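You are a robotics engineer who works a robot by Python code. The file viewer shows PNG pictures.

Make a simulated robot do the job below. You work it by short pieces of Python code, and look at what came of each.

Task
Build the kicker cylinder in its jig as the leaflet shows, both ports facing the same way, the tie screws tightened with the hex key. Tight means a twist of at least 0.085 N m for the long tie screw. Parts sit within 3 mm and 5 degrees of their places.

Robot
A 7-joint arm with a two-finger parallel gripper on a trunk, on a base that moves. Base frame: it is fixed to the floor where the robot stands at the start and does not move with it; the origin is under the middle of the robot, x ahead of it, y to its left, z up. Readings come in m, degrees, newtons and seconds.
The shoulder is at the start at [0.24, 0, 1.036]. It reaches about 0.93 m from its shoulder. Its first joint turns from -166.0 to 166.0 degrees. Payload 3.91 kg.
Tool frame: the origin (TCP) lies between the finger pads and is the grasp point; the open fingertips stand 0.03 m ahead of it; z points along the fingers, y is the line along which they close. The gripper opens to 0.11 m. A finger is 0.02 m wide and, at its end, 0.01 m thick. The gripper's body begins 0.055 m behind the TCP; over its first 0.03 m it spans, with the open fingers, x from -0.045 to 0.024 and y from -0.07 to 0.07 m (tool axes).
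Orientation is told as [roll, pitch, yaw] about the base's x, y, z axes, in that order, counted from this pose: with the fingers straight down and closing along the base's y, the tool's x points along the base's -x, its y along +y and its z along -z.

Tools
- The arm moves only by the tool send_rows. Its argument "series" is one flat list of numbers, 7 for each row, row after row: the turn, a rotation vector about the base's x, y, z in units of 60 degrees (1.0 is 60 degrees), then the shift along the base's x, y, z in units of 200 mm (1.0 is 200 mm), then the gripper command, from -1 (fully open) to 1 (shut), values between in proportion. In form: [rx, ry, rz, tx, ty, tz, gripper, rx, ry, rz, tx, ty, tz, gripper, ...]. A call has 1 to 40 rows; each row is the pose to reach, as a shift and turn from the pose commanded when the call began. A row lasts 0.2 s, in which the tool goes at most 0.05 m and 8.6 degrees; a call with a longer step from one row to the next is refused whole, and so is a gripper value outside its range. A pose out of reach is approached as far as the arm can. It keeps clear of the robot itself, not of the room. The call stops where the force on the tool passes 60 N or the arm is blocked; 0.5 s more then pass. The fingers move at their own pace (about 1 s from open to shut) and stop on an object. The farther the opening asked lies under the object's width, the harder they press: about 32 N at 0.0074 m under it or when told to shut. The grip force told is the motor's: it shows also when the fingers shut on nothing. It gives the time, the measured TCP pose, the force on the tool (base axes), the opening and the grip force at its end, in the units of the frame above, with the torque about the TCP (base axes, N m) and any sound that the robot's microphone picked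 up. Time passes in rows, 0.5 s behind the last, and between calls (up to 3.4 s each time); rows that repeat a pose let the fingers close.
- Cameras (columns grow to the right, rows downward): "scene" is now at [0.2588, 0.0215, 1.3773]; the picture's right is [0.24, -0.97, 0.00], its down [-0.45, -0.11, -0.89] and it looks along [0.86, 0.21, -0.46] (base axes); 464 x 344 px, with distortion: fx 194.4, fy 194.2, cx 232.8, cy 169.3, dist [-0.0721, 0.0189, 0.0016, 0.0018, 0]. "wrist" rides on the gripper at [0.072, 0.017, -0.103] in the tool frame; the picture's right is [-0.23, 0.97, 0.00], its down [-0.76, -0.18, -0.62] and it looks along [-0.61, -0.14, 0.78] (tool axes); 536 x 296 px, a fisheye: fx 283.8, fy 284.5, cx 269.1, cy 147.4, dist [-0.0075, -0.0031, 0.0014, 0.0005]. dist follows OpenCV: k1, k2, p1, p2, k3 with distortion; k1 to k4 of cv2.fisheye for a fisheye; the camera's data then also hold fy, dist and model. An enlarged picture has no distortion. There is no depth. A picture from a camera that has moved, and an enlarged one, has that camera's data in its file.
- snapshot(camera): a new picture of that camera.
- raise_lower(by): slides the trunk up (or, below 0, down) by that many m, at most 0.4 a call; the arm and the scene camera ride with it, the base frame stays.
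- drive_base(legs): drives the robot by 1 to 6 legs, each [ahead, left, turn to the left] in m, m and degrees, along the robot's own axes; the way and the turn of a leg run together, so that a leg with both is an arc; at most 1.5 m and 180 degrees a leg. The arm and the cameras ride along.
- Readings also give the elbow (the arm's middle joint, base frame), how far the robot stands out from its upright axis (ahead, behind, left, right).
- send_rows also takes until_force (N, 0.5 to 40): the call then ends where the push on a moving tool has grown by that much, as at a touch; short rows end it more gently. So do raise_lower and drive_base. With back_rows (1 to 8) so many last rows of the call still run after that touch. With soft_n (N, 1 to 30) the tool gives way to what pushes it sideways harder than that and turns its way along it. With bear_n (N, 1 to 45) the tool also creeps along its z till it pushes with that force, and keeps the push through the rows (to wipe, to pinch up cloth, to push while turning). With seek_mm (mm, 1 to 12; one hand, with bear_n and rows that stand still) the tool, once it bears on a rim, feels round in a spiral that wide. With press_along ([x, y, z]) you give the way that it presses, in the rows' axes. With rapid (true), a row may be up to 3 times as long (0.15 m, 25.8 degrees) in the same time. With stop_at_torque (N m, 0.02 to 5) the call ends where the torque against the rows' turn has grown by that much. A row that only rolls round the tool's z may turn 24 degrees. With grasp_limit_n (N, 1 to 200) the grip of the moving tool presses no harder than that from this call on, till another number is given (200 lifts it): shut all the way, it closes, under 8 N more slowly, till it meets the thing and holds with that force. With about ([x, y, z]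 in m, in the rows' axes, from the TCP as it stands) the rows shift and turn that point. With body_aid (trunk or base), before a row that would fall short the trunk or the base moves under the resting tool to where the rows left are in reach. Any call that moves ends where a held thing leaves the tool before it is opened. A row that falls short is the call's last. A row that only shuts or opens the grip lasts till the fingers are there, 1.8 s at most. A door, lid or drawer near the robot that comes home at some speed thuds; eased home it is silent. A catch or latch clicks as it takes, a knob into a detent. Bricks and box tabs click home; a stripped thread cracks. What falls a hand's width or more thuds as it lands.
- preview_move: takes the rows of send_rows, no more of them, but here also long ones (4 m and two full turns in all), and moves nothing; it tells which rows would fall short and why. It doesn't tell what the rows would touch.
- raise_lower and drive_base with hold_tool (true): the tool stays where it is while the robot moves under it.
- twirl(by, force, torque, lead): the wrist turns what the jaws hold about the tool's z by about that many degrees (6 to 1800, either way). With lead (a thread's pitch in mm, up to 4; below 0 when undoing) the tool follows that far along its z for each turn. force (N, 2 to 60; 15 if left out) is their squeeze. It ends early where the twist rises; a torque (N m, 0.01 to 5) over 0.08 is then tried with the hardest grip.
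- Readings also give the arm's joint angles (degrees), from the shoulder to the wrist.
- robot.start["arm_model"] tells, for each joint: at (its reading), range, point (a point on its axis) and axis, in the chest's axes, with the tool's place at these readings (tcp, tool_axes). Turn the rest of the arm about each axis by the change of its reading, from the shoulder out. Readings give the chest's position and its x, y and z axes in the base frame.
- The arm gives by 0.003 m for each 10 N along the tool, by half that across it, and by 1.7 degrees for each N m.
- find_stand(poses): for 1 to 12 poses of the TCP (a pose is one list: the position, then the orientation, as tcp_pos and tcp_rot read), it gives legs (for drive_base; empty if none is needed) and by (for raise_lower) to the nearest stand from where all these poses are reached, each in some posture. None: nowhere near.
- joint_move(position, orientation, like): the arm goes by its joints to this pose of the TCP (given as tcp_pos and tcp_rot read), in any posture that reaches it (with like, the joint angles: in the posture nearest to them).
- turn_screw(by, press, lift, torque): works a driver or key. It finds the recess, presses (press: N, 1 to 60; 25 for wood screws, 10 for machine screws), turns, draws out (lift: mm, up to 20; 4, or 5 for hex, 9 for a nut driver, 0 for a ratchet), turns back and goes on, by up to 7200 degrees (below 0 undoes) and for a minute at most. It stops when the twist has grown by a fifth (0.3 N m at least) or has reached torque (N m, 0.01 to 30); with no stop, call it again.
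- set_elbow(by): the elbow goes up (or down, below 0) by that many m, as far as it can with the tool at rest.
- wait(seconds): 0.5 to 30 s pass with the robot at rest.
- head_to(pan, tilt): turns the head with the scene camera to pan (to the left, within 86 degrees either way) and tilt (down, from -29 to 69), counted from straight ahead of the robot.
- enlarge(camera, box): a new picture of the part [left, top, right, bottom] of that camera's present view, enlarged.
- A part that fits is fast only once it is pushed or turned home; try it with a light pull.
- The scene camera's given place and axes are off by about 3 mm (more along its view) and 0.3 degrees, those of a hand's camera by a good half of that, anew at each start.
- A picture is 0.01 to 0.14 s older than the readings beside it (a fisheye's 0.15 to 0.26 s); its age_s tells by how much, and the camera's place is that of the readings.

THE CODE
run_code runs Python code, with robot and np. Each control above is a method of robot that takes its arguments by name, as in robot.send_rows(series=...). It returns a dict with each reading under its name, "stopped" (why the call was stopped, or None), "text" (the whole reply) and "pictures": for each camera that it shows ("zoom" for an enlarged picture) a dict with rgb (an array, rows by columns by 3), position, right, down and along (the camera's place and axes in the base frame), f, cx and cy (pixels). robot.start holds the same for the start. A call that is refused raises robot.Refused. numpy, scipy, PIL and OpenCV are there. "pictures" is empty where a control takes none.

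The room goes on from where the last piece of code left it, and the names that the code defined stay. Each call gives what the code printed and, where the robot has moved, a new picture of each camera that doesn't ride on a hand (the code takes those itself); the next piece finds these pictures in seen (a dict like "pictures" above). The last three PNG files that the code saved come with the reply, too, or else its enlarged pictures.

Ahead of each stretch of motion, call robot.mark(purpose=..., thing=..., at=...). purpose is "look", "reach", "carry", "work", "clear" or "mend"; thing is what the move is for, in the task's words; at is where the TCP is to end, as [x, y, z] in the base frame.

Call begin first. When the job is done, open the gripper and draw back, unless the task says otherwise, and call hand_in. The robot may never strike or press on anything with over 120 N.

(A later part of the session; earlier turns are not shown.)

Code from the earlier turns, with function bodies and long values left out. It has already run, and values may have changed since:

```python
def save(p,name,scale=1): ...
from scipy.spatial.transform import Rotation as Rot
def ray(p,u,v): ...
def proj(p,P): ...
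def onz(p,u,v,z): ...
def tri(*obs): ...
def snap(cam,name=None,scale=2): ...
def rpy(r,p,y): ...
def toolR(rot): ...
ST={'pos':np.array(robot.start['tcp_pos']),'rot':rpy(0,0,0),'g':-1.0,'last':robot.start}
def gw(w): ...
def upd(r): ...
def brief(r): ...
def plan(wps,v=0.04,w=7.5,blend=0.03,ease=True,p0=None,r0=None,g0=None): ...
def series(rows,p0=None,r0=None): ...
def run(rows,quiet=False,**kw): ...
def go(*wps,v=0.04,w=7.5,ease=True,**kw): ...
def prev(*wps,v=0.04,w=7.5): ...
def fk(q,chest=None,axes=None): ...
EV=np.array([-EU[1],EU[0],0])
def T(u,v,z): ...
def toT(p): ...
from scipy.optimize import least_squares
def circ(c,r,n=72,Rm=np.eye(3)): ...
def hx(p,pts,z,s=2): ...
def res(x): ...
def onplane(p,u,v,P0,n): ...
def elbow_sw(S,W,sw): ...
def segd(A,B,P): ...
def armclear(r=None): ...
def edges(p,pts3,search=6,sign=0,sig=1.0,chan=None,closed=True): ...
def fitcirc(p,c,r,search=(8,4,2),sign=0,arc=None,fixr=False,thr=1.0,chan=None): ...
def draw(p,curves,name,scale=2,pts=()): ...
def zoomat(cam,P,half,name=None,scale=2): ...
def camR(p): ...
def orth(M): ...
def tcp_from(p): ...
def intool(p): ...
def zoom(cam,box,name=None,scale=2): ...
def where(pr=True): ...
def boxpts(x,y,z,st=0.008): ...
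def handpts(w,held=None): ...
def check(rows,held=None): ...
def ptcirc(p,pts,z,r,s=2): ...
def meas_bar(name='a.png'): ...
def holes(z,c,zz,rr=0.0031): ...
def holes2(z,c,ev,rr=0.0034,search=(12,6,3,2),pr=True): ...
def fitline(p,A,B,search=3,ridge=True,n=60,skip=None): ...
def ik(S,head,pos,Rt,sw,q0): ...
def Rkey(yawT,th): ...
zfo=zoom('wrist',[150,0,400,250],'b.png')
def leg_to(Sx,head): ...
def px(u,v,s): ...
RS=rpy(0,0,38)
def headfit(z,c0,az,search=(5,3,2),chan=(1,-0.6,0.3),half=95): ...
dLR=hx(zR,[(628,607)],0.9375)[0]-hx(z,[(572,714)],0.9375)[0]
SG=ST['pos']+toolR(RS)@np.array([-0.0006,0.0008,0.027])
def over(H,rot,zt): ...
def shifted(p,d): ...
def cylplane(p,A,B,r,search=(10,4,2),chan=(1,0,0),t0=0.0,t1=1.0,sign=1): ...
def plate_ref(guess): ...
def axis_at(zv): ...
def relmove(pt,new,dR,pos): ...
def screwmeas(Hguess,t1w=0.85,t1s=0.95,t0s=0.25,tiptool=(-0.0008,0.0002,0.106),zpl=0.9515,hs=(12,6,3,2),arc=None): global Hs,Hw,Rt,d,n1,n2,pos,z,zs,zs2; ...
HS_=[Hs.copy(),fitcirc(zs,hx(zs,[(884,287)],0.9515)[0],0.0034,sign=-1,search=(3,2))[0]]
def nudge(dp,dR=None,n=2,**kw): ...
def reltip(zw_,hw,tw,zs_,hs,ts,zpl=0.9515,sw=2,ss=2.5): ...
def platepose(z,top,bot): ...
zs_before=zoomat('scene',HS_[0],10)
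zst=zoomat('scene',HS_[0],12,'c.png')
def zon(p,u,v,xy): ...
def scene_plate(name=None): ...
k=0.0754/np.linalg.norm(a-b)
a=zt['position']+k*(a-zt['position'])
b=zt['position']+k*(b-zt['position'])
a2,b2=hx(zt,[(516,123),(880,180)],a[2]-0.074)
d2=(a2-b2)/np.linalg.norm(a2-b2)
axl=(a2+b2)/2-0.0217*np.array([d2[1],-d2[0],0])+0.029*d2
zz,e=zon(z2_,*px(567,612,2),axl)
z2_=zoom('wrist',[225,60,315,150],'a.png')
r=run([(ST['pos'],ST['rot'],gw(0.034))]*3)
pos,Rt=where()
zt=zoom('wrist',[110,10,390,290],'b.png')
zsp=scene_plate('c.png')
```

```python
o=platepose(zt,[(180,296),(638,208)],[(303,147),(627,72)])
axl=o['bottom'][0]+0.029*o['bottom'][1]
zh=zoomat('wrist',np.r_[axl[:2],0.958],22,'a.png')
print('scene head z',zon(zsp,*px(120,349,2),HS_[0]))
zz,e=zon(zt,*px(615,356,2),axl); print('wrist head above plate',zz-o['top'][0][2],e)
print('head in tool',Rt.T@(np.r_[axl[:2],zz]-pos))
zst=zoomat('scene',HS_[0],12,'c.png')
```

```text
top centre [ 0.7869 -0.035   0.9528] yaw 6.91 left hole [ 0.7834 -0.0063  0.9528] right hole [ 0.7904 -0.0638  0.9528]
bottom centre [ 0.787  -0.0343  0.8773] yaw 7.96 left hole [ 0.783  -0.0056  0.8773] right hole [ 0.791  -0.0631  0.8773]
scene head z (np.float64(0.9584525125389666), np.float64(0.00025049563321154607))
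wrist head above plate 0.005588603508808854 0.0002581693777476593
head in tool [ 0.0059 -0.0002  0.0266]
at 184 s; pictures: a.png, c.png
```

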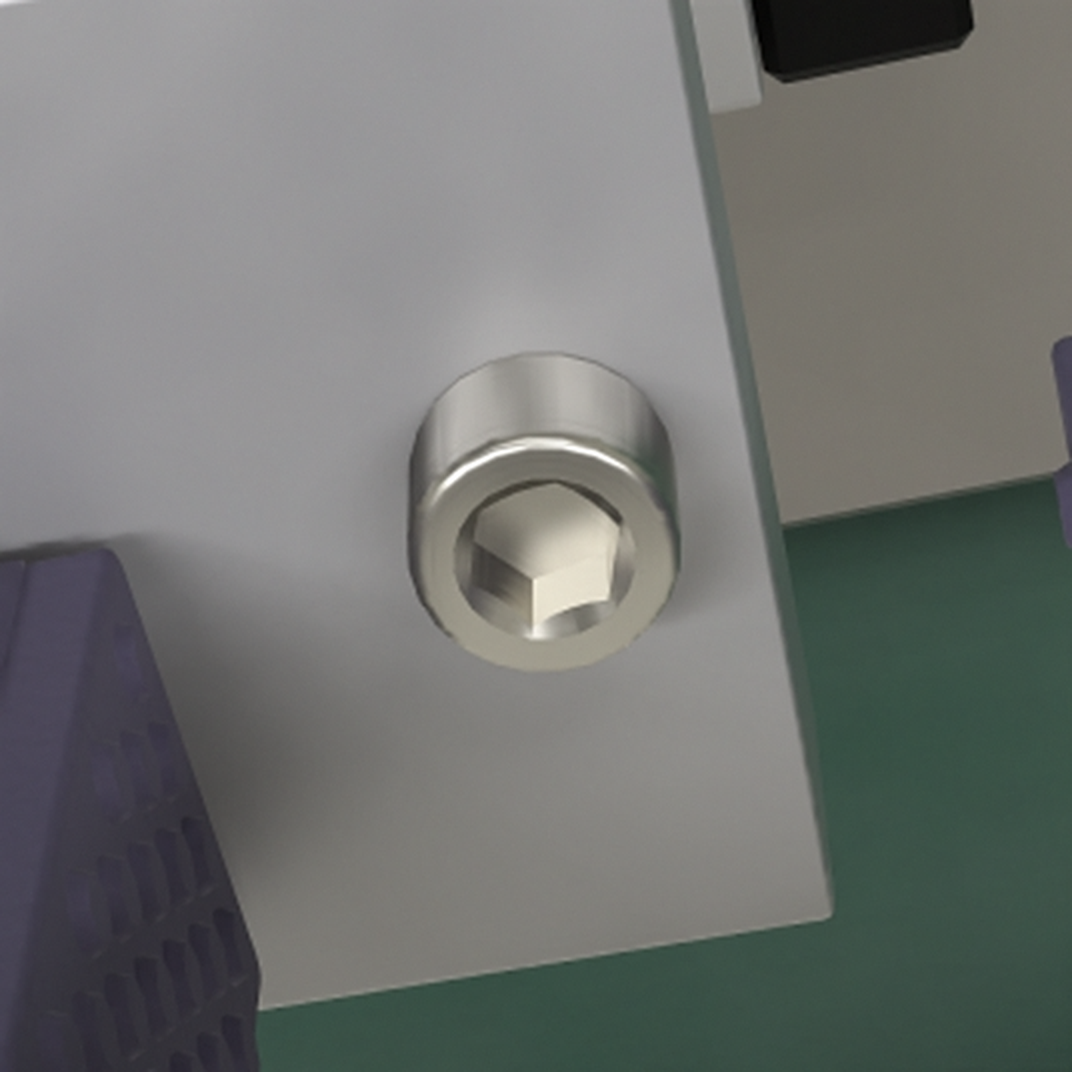

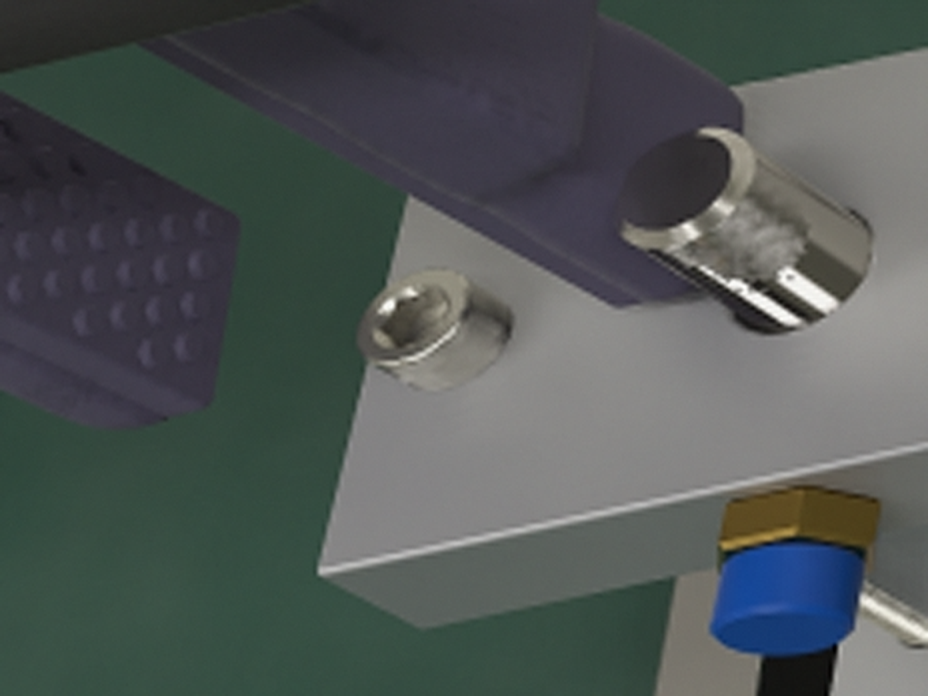

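```python
zsp=scene_plate()
hR=fitcirc(zsp,hx(zsp,[(678,258)],0.9515)[0],0.0034,sign=-1,search=(4,2)); print('right hole now',hR[0],'before',HS_[1])
zlo=zoomat('scene',HS_[1]-[0,0,0.06],16,'a.png')
lR=fitcirc(zlo,HS_[1]-[0,0,0.074],0.0031,sign=-1,search=(8,4,2)); print('lower right',lR)
def pnp(z,obj,pts,s=2):
    def res(x):
        return (proj(z,Rot.from_rotvec(x[3:]).apply(obj)+x[:3])-((np.array(pts)+.5)/s-.5)).ravel()
    o=least_squares(res,[0.787,-0.035,0.95,0,0,0.14],x_scale=[.001]*3+[.01]*3); return o.x[:3],np.degrees(o.x[3:]),np.abs(o.fun).max()
obj=np.array([[-0.0218,-0.0377,0],[-0.0218,0.0377,0],[0.0218,0.0377,0],[0.0218,-0.0377,0],[0,-0.029,0]])
print('now',pnp(zt,obj,[(180,296),(637,208),(677,436),(293,498),(287,398)]))
print('at placing',pnp(zfo,obj,[(287,287),(717,181),(739,418),(362,496),(370,389)]))
platepose(zfo,[(287,287),(717,181)],[(343,178),(663,93)])
zt2=zoom('wrist',[150,0,310,160],'b.png',2.5)
```

```text
right hole now [ 0.7902 -0.0662  0.9515] before [ 0.7904 -0.0656  0.9515]
lower right (array([ 0.7906, -0.0655,  0.8775]), 0.0030548333518954913, 3.1075814176818395e-05, 72)
now (array([ 0.7871, -0.0352,  0.9524]), array([-0.2599,  0.174 ,  6.741 ]), np.float64(0.3641280252240051))
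at placing (array([ 0.7861, -0.034 ,  0.9517]), array([-0.7485,  0.2652,  7.3508]), np.float64(0.7430670562993669))
top centre [ 0.7861 -0.0339  0.9517] yaw 7.74 left hole [ 0.7822 -0.0051  0.9517] right hole [ 0.79   -0.0626  0.9517]
bottom centre [ 0.7869 -0.0337  0.8762] yaw 7.86 left hole [ 0.7829 -0.0049  0.8762] right hole [ 0.7909 -0.0624  0.8762]
at 184 s; pictures: a.png, b.png
```

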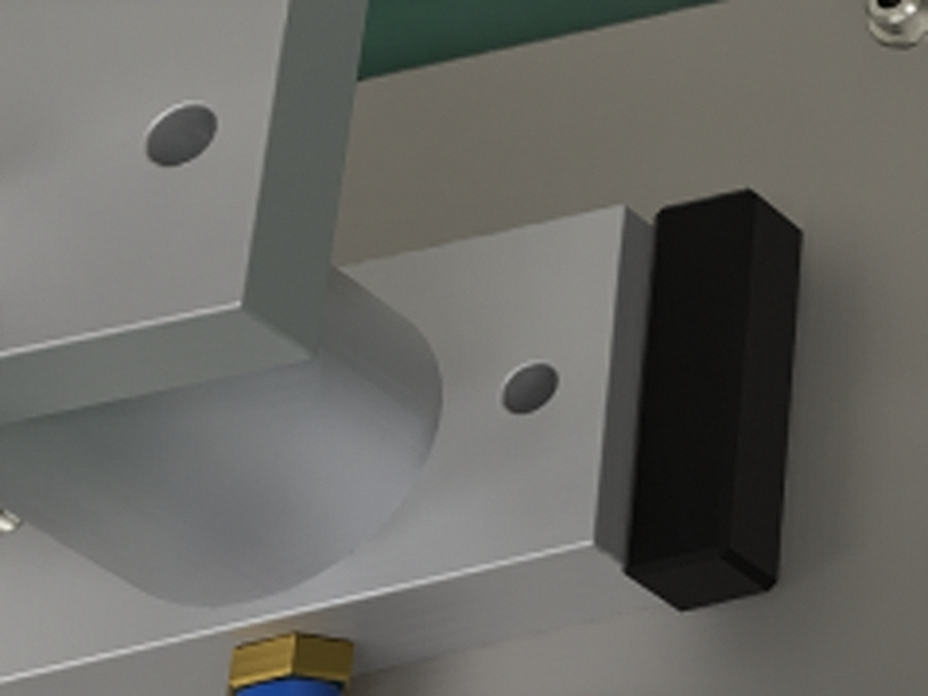

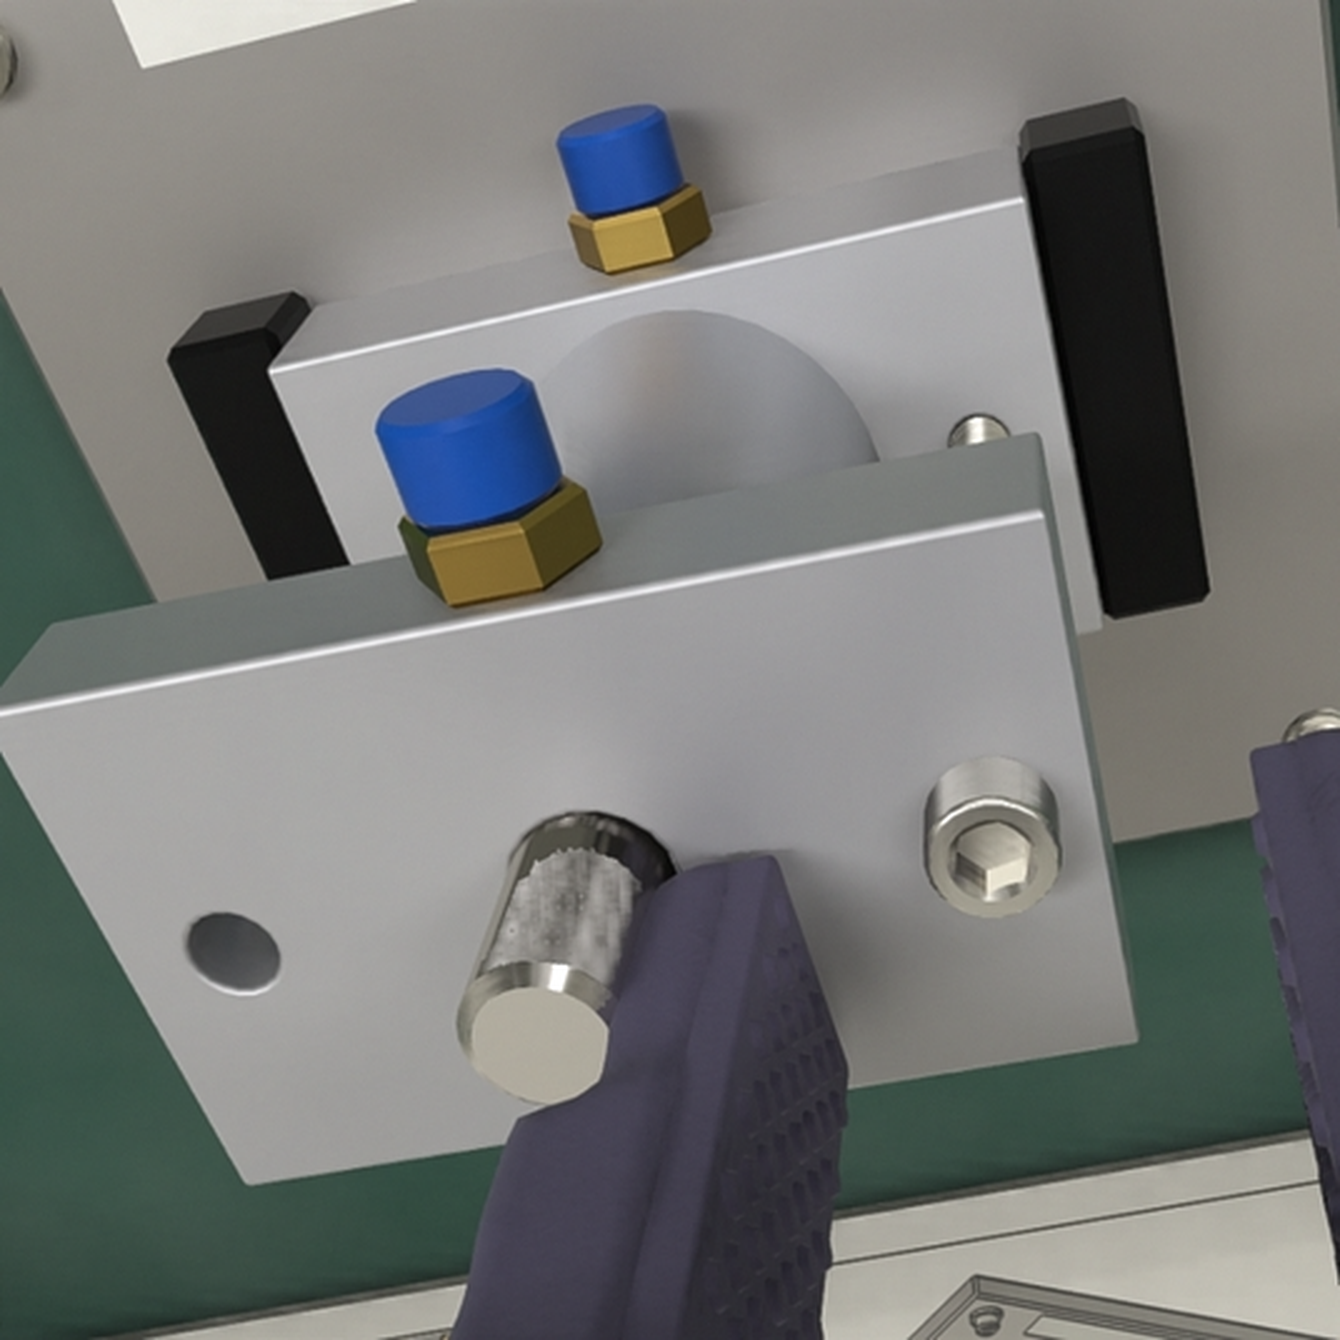

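```python
SG2=SG+dLR+toolR(RS)@np.array([0.0003,-0.0009,0])
robot.mark(purpose='reach',thing='tie screw',at=list(SG2))
rows=plan([(ST['pos']+[-0.001,0.002,0.04],rpy(0,0,14),gw(0.028),0.02),(SG2+[-0.008,0.02,0.05],RS,gw(0.028)),(SG2+[0,0,0.025],RS,gw(0.024),0.03),(SG2+[0,0,0.001],RS,gw(0.024),0.012)],v=0.042)
check(rows[3:])
r=run(rows); pos,Rt=where()
z=zoom('wrist',[225,45,315,135],'a.png'); q=intool(z); print(headfit(q,[-0.0014,0.0016,0.022],193,search=(10,5,2)))
zsp=scene_plate('b.png'); print('right hole',fitcirc(zsp,hR[0],0.0034,sign=-1,search=(6,3,2))[0])
```

```text
11 rows; clearances {'leaflet': 0.06, 'barrel': 0.02}
stopped: None | time_s=187.4 tcp_pos=[0.8885, -0.2697, 0.9613] tcp_rot=[-0.7, 0.2, 38.0] wrist_force=[-0.5, 0.2, -0.7] ft_torque=[-0.01, -0.02, 0.03] gripper_width=0.0242 grasp_force=0.1 joint angles=[-63.1, 95.4, 91.9, 126.8, 86.6, 84.6, 96.9] elbow=[0.6093, -0.0352, 1.1911]
   extra: {"joints allow a turn about the tool's z of": [70.0, -270.0], 'stops so far': 1}
true tcp [ 0.8874 -0.2697  0.9609] table [ 0.8399 -0.3935  0.9609] rot [-0.6588  0.0889 37.8525] | cmd [ 0.8885 -0.2696  0.961 ] [ 0.  0. 38.]
(array([-0.0025,  0.0006,  0.022 ]), 0.0041280744764024754, 9.108603436983097e-05, 16)
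right hole [ 0.7898 -0.0647  0.9515]
at 187 s; pictures: scene, a.png, b.png
```

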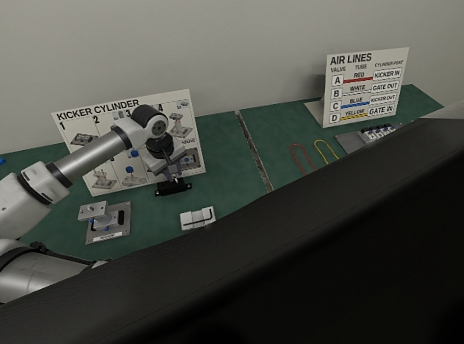

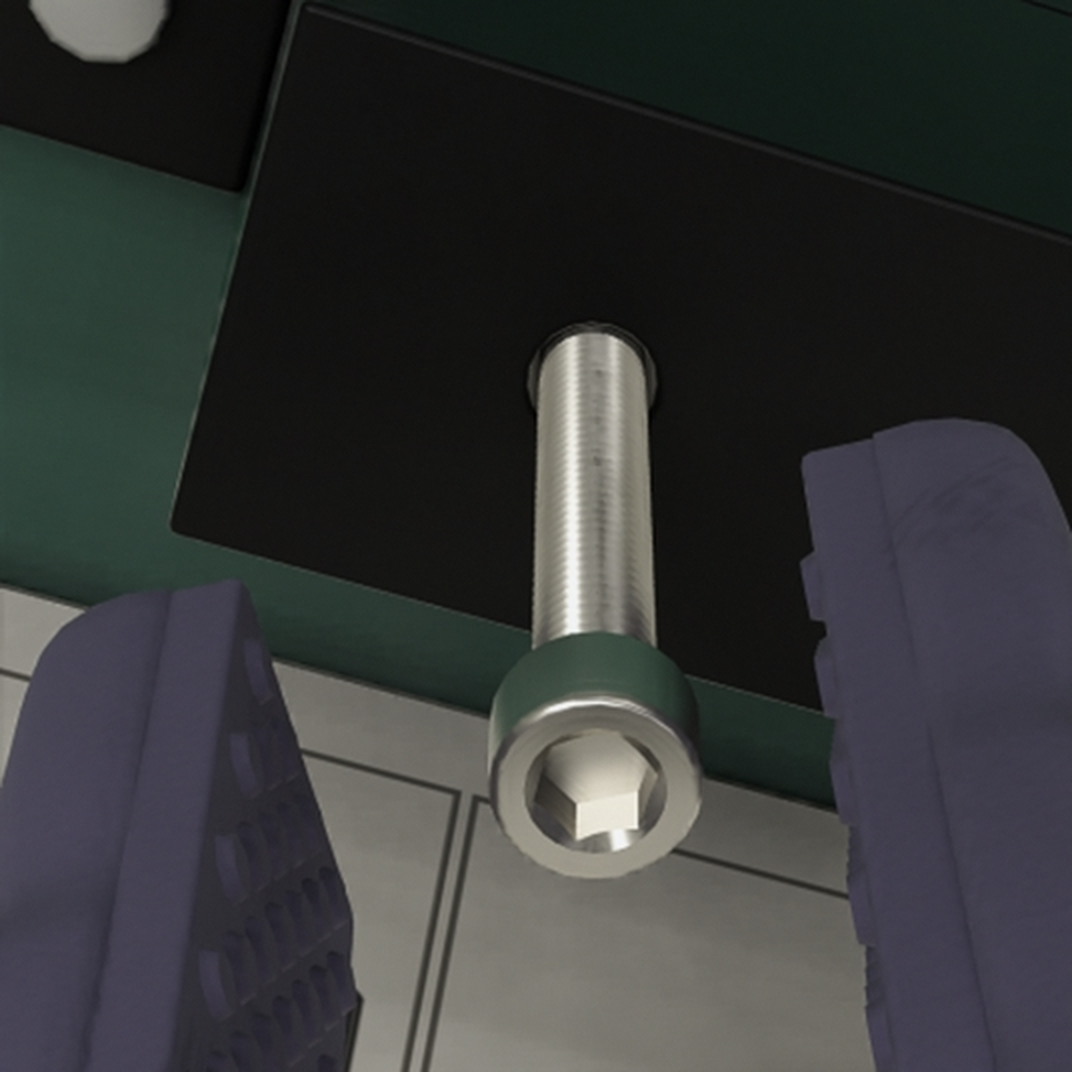

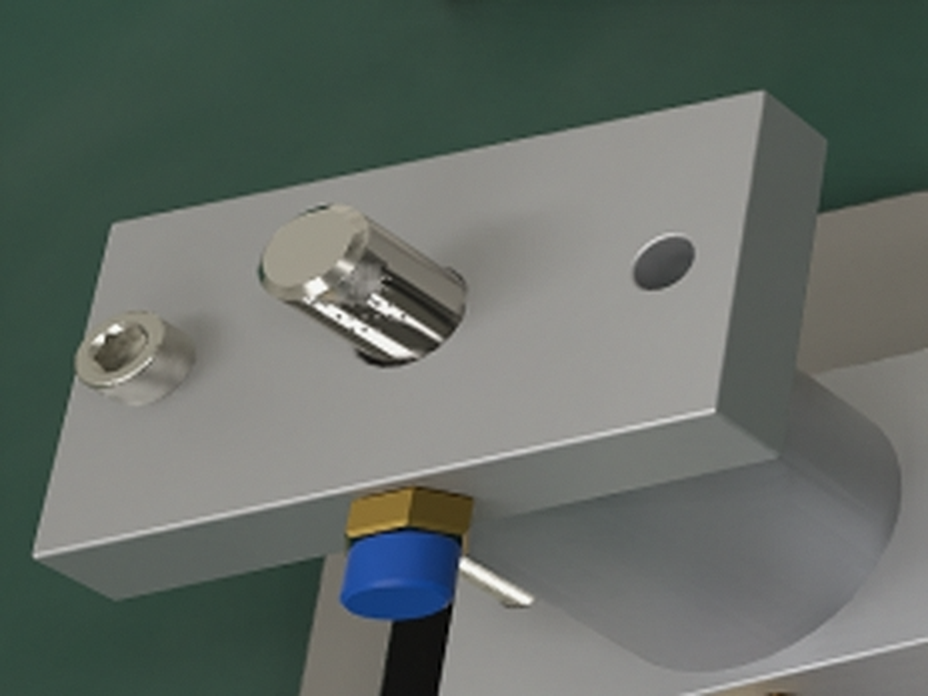

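```python
print(hx(q,[(596,792)],0.0228))
ST['rot']=rpy(-0.7,0.05,38)
SGp=ST['pos']+toolR(RS)@np.array([-0.0009,0.0015,0.0])
r=run([(SGp,RS,gw(0.024)),(SGp,RS,1.0)]); where()
z=zoom('wrist',[225,45,315,135],'c.png')
assert 0.0075<r['gripper_width']<0.0105
HRc=np.array([0.7822,-0.0073,0.9515])-0.058*EV
RH2=rpy(0,0,98)
rows=plan([(SGp+[0,0,0.07],RS,None,0.02),(SGp+[-0.02,0.04,0.12],rpy(0,0,53),None),(np.r_[HRc[:2],1.095],RH2,None),(np.r_[HRc[:2],1.068],RH2,None,0.014)],v=0.04)
check(rows,boxpts((-.003,.003),(-.003,.003),(0.02,0.109),0.004))
robot.mark(purpose='carry',thing='tie screw',at=[HRc[0],HRc[1],0.985])
r=run(rows); pos,Rt=where()
z=zoomat('wrist',pos+Rt@[0,0.0016,0.07],62,'a.png'); zs=zoomat('scene',HS_[1]+[0,0,0.012],26,'b.png',3)
```

```text
[[-0.0028  0.0028  0.0228]]
stopped: None | time_s=188.3 tcp_pos=[0.8871, -0.2687, 0.9615] tcp_rot=[0.3, 0.0, 37.8] wrist_force=[1.1, -0.3, -0.2] ft_torque=[0.01, -0.02, -0.03] gripper_width=0.0089 grasp_force=32.1 joint angles=[-62.6, 95.7, 92.1, 126.6, 86.7, 85.0, 96.6] elbow=[0.6081, -0.0387, 1.195]
   extra: {"joints allow a turn about the tool's z of": [70.0, -270.0], 'stops so far': 1}
true tcp [ 0.888  -0.2697  0.9608] table [ 0.8405 -0.3936  0.9608] rot [ 0.2117 -0.0804 37.9424] | cmd [ 0.8882 -0.2679  0.961 ] [ 0.  0. 38.]
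16 rows; clearances {'leaflet': 0.049, 'barrel': 0.018}
stopped: None | time_s=191.9 tcp_pos=[0.79, -0.0657, 1.0689] tcp_rot=[0.2, -0.1, 97.9] wrist_force=[0.0, -0.1, 0.5] ft_torque=[0.01, 0.01, 0.01] gripper_width=0.0089 grasp_force=31.6 joint angles=[-92.2, 102.9, 80.2, 117.4, 74.0, 92.7, 73.7] elbow=[0.4303, -0.046, 1.2517]
   extra: {"joints allow a turn about the tool's z of": [100.0, -80.0], 'stops so far': 1}
true tcp [ 0.7906 -0.0644  1.0669] table [ 0.7734 -0.1765  1.0669] rot [ 0.3146 -0.0574 97.9333] | cmd [ 0.7905 -0.0647  1.068 ] [ 0.  0. 98.]
at 192 s; pictures: scene, c.png, a.png, b.png
```

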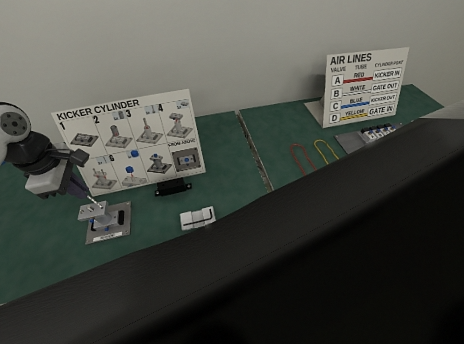

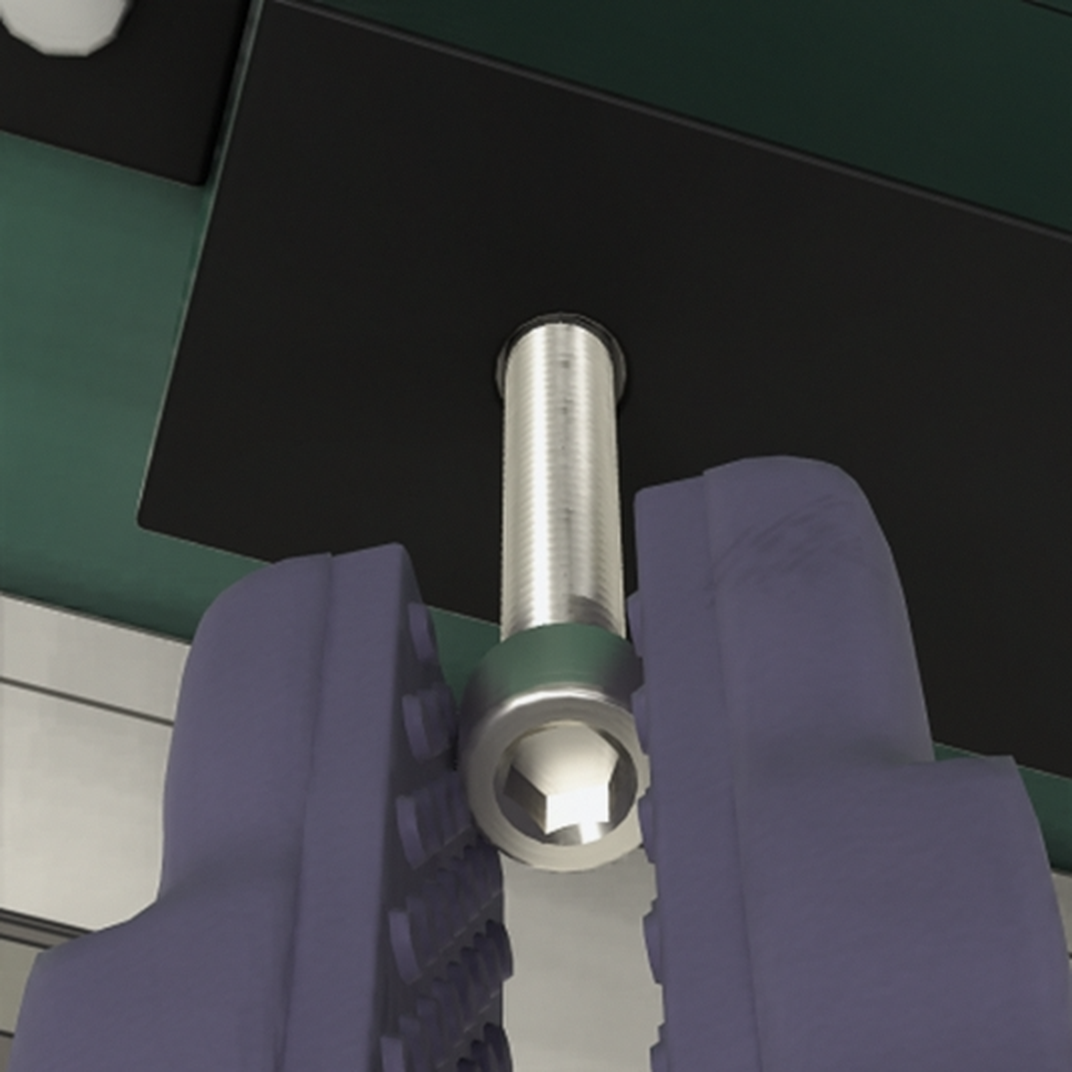

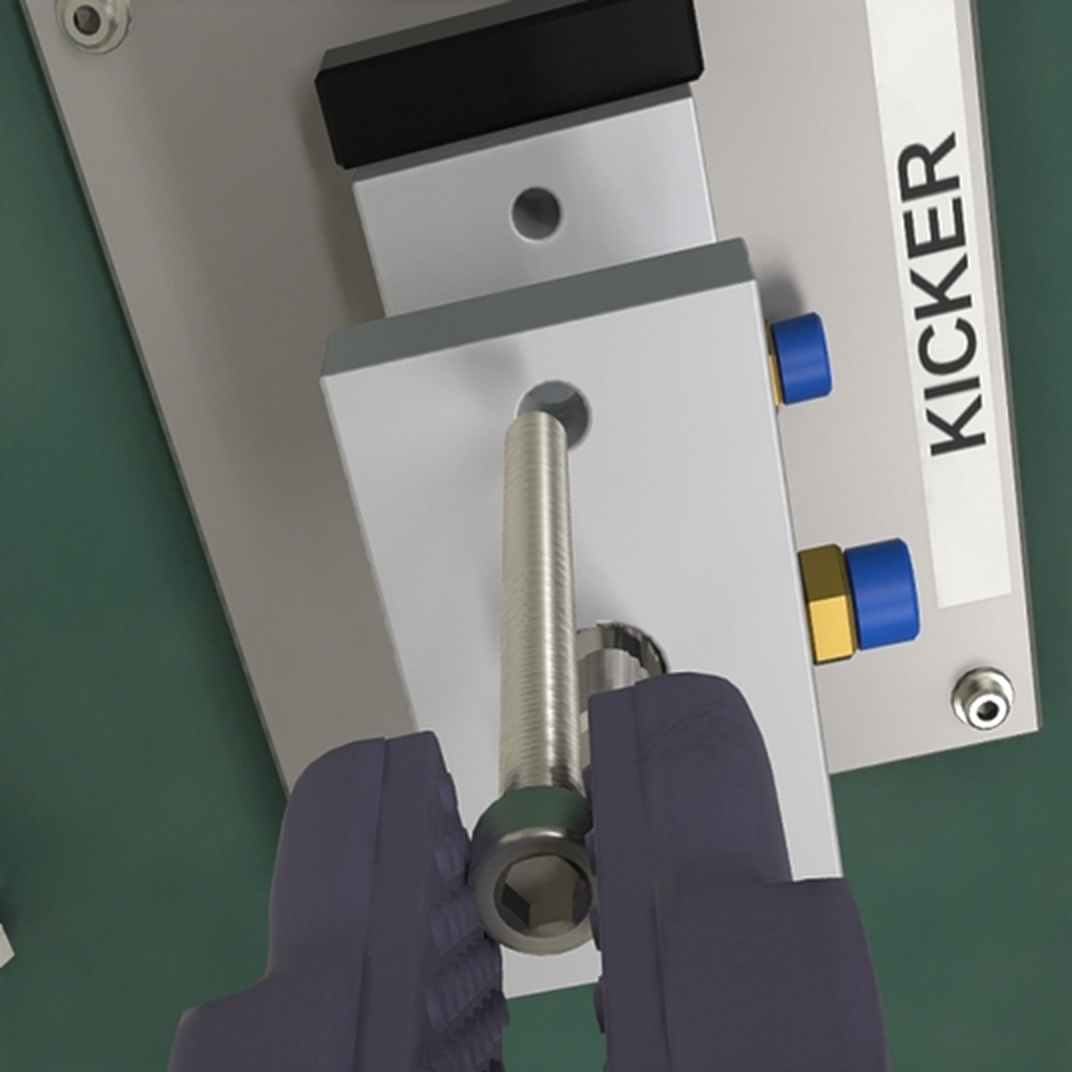

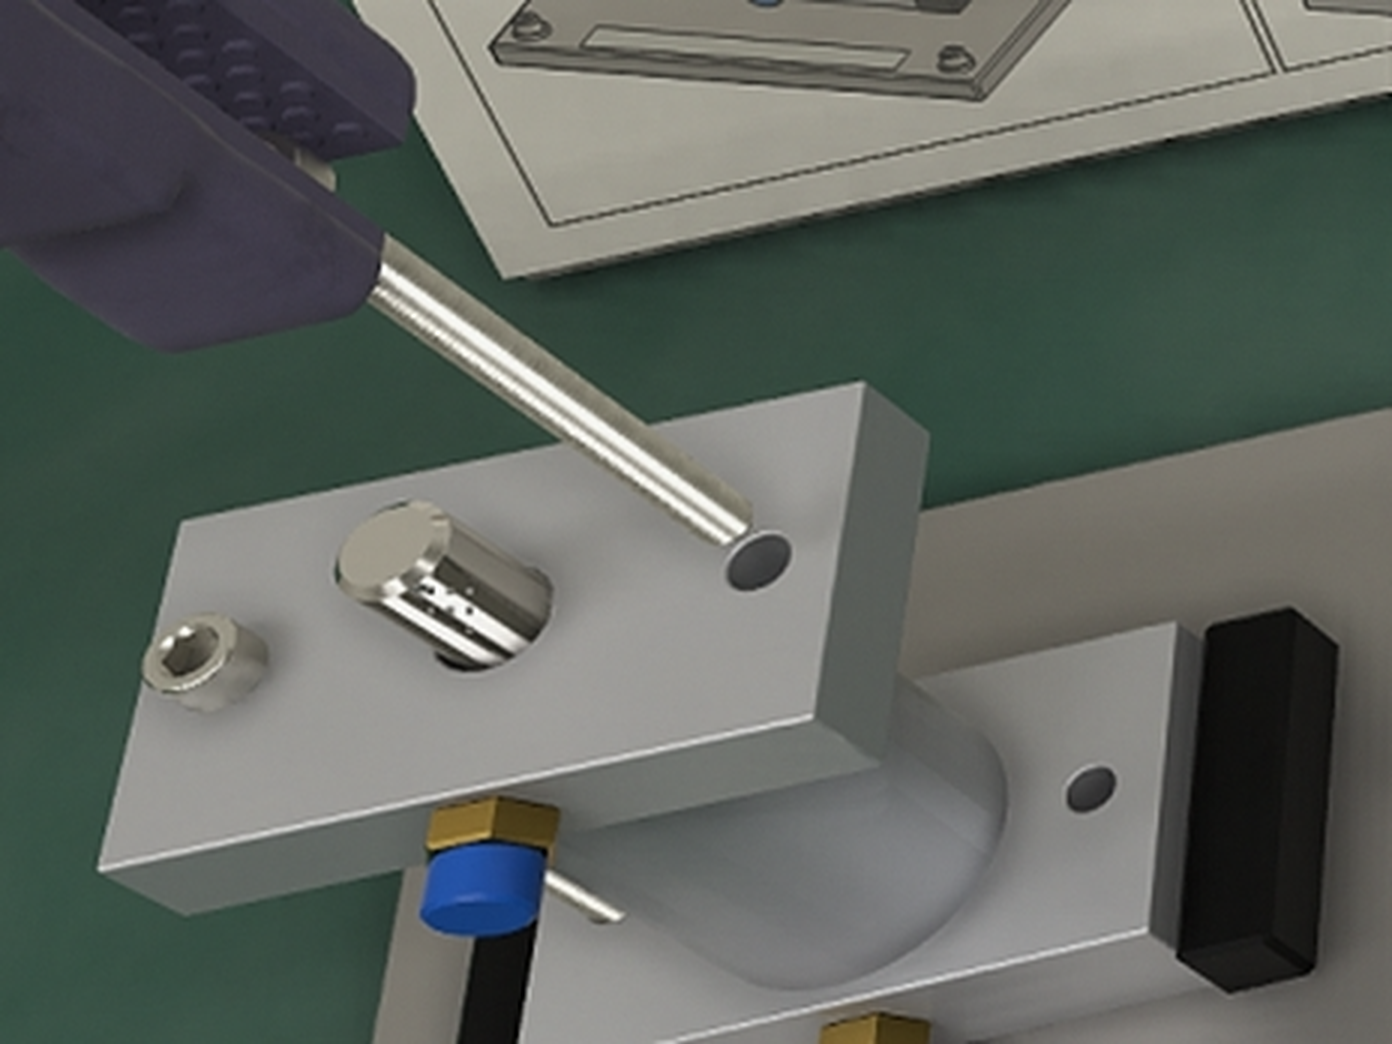

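```python
def tipfit(Hw0,hs0,tipw0,tips0,az_w=265,names=('a.png','b.png')):
    """auto fit hole and tip circles in both views; guesses are 3D points in each camera's own frame"""
    zt=zoomat('wrist',Hw0,22); zst=zoomat('scene',hs0,14)
    Hw=fitcirc(zt,Hw0,0.0035,sign=-1,search=(5,3,2),arc=(az_w-85,az_w+85),fixr=True)[0]
    Hs=fitcirc(zst,hs0,0.0034,sign=-1,search=(4,2),arc=(150,320),fixr=True)[0]
    tw=fitcirc(zt,tipw0,0.003,sign=1,search=(4,2),arc=(az_w-85,az_w+85),fixr=True,chan=(3,0,-2.5),thr=0.5)[0]
    ts=fitcirc(zst,tips0,0.003,sign=1,search=(4,2),arc=(160,310),fixr=True,chan=(3,0,-2.5),thr=0.5)[0]
    X,e=tri((zt,*proj(zt,tw)[0]),(shifted(zst,Hw-Hs),*proj(zst,ts)[0]))
    draw(zt,[circ(Hw,0.0035,30),circ(tw,0.003,30)],names[0]); draw(zst,[circ(Hs,0.0034,30),circ(ts,0.003,30)],names[1],2.5)
    print('tip-hole mm',(X-Hw)*1000,'res',e[0]*1000); return X-Hw,Hw,Hs
dd,Hw,Hs=tipfit(hx(z,[(555,417)],0.9515)[0],hx(zs,[(758,560)],0.9515,3)[0],hx(z,[(535,443)],0.96)[0],hx(zs,[(722,520)],0.96,3)[0])
TIPT=Rt.T@(Hw+dd-pos); print(TIPT,'lower hole - upper',fitcirc(z,hx(z,[(536,213)],0.8775)[0],0.0031,sign=-1,search=(3,2))[0]-Hw)
```

```text
tip-hole mm [ 1.7905 -0.316   8.2061] res 0.12473575699034804
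[-0.0019  0.0016  0.1072] lower hole - upper [ 0.0008 -0.0002 -0.074 ]
at 192 s; pictures: a.png, b.png
```

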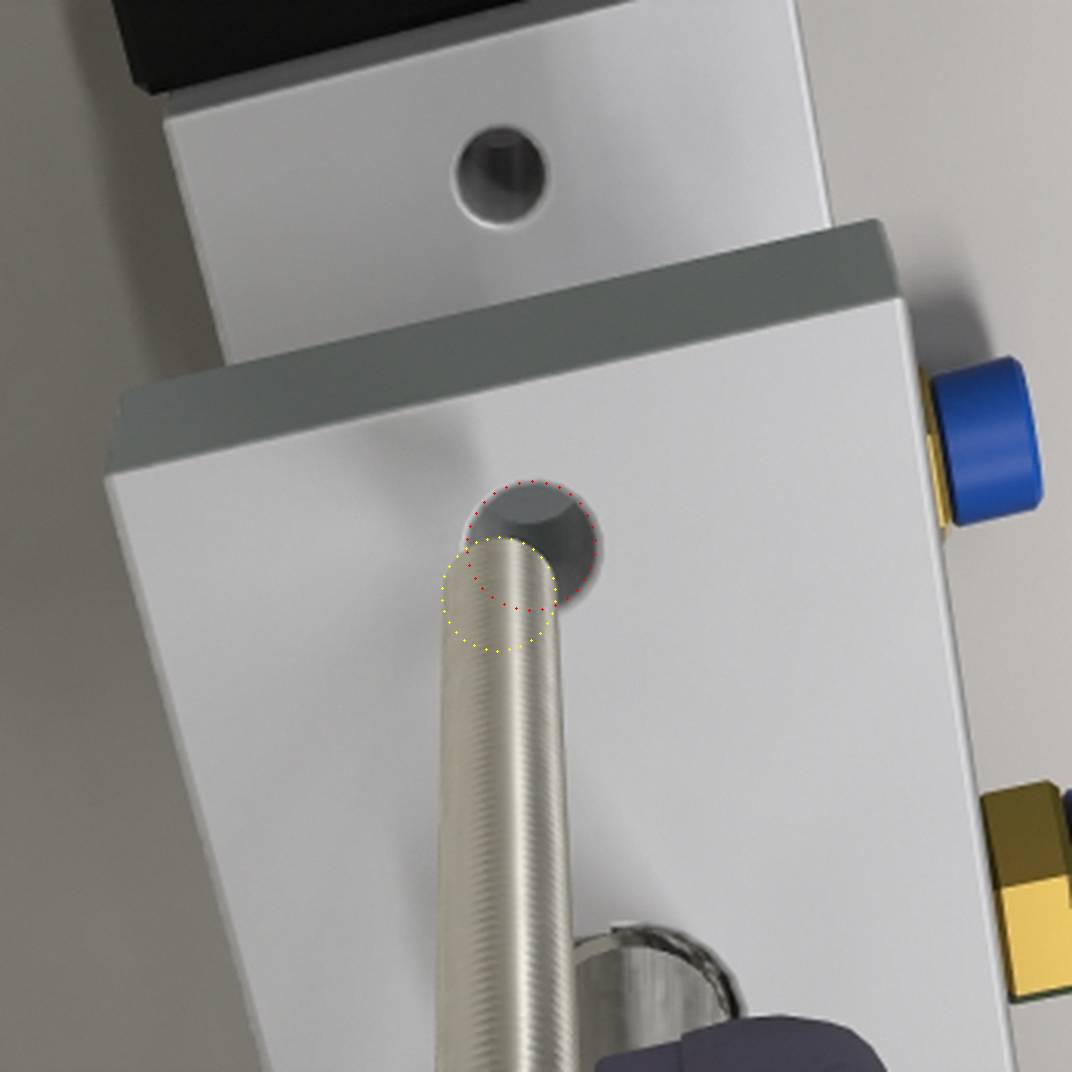

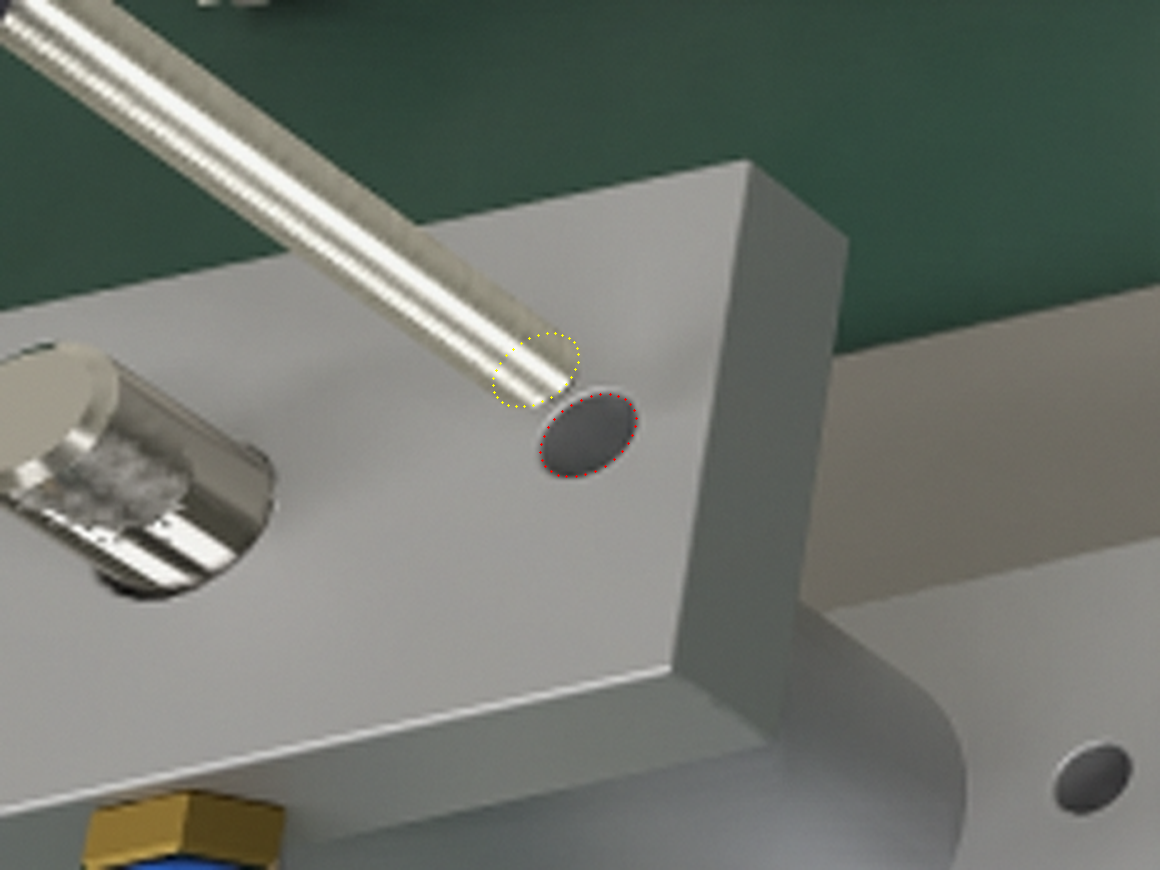

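```python
def lastshift(): return np.zeros(3)
r=nudge([-0.0017,0.0003,-0.005],n=3); pos,Rt=where()
tipw=pos+Rt@TIPT
dd,Hw,Hs=tipfit(tipw*[1,1,0]+[0,0,0.9515],Hs,tipw,Hs+[0,0,0.003])
```

```text
stopped: None | time_s=193.0 tcp_pos=[0.7887, -0.0657, 1.0627] tcp_rot=[0.2, 0.0, 97.9] wrist_force=[0.1, 0.0, 0.5] ft_torque=[0.02, 0.0, 0.02] gripper_width=0.0089 grasp_force=32.2 joint angles=[-92.4, 102.4, 80.8, 117.8, 74.7, 92.3, 73.7] elbow=[0.4298, -0.0448, 1.2457]
   extra: {"joints allow a turn about the tool's z of": [100.0, -80.0], 'stops so far': 1}
true tcp [ 0.7893 -0.0665  1.0615] table [ 0.7717 -0.1784  1.0615] rot [ 0.2796 -0.0372 97.973 ] | cmd [ 0.7888 -0.0644  1.063 ] [ 0.  0. 98.]
tip-hole mm [-0.13   -0.5639  3.5197] res 0.07323788190838638
at 193 s; pictures: scene, a.png, b.png
```

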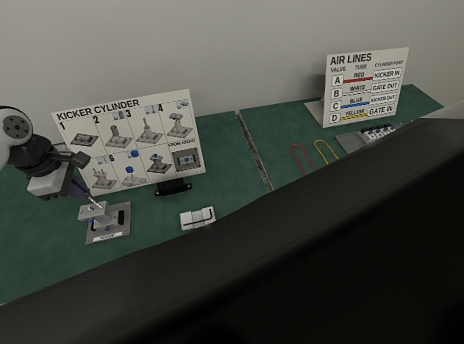

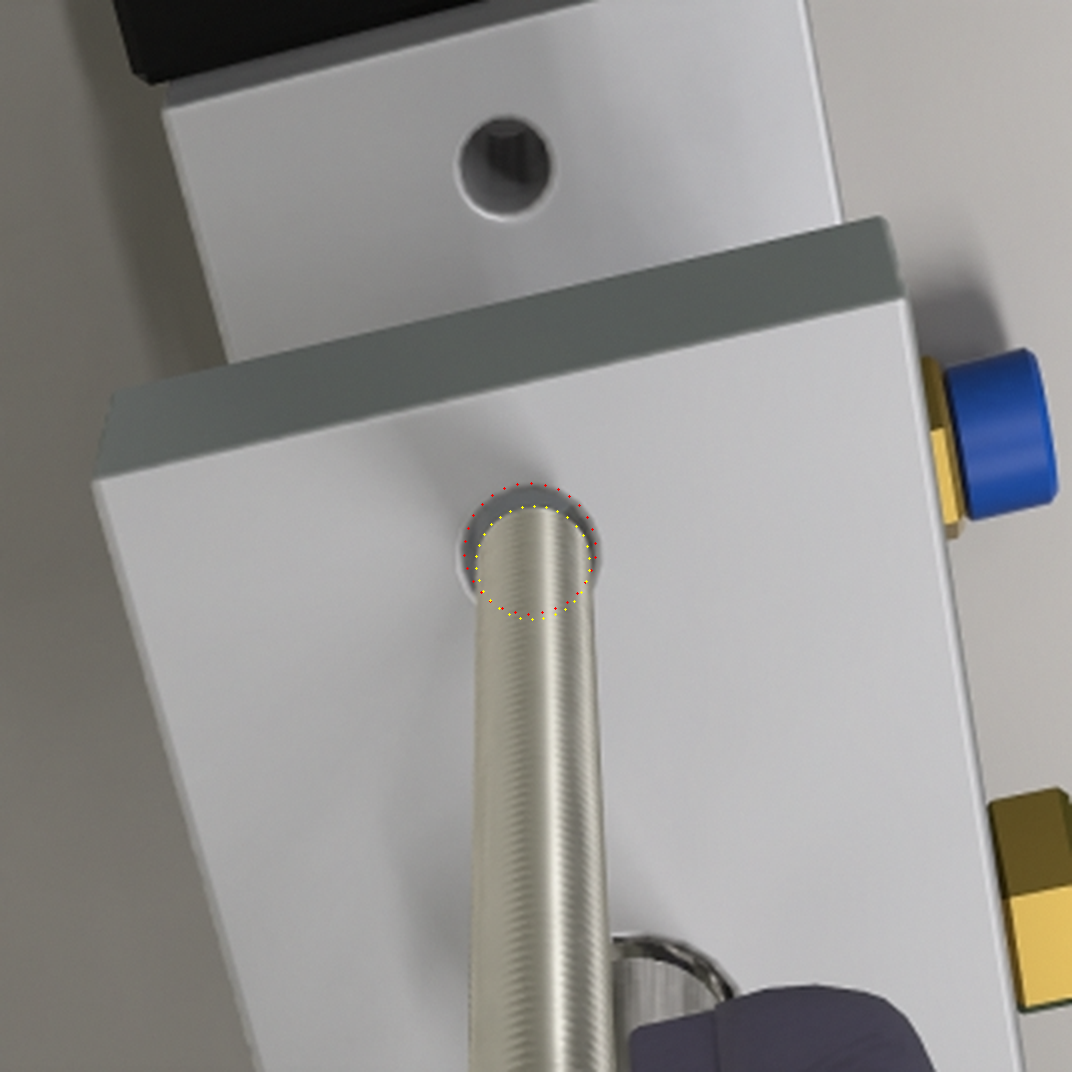

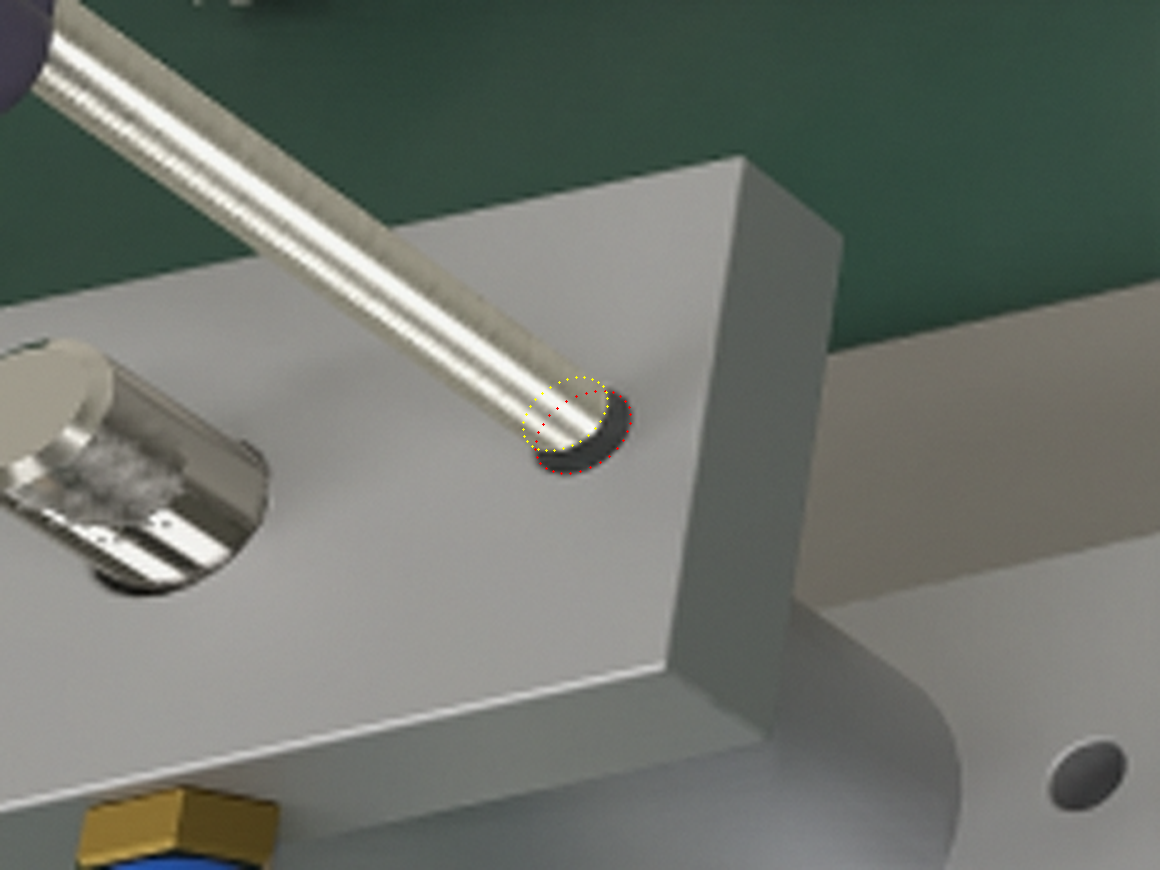

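```python
p=ST['pos']+[0.0002,0.0004,0]; Rn=ST['rot']
ds=[0.0015,0.003,0.005,0.008,0.012,0.016,0.02,0.025,0.03,0.035,0.04,0.045,0.05,0.055,0.06,0.065,0.069,0.072,0.0735]
r=run([(p-[0,0,d_]+np.clip((d_-0.03)/0.035,0,1)*np.array([0.0009,-0.0004,0]),Rn,1.0) for d_ in ds],until_force=4); pos,Rt=where()
tipw=pos+Rt@TIPT
zt=zoomat('wrist',tipw,22,'a.png'); zst=zoomat('scene',lR[0],14,'b.png',2.5)
```

```text
stopped: None | time_s=197.1 tcp_pos=[0.7894, -0.0666, 0.9899] tcp_rot=[0.2, 0.0, 97.9] wrist_force=[-0.2, -0.4, -1.4] ft_torque=[0.02, -0.01, 0.0] gripper_width=0.0089 grasp_force=32.3 joint angles=[-92.0, 97.7, 89.2, 120.1, 82.9, 87.1, 72.5] elbow=[0.4302, -0.0412, 1.2116]
   extra: {"joints allow a turn about the tool's z of": [100.0, -200.0], 'stops so far': 1}
true tcp [ 0.7896 -0.0665  0.9886] table [ 0.7721 -0.1784  0.9886] rot [ 0.3313 -0.0042 97.9384] | cmd [ 0.7899 -0.0644  0.9895] [ 0.  0. 98.]
at 197 s; pictures: scene, a.png, b.png
```

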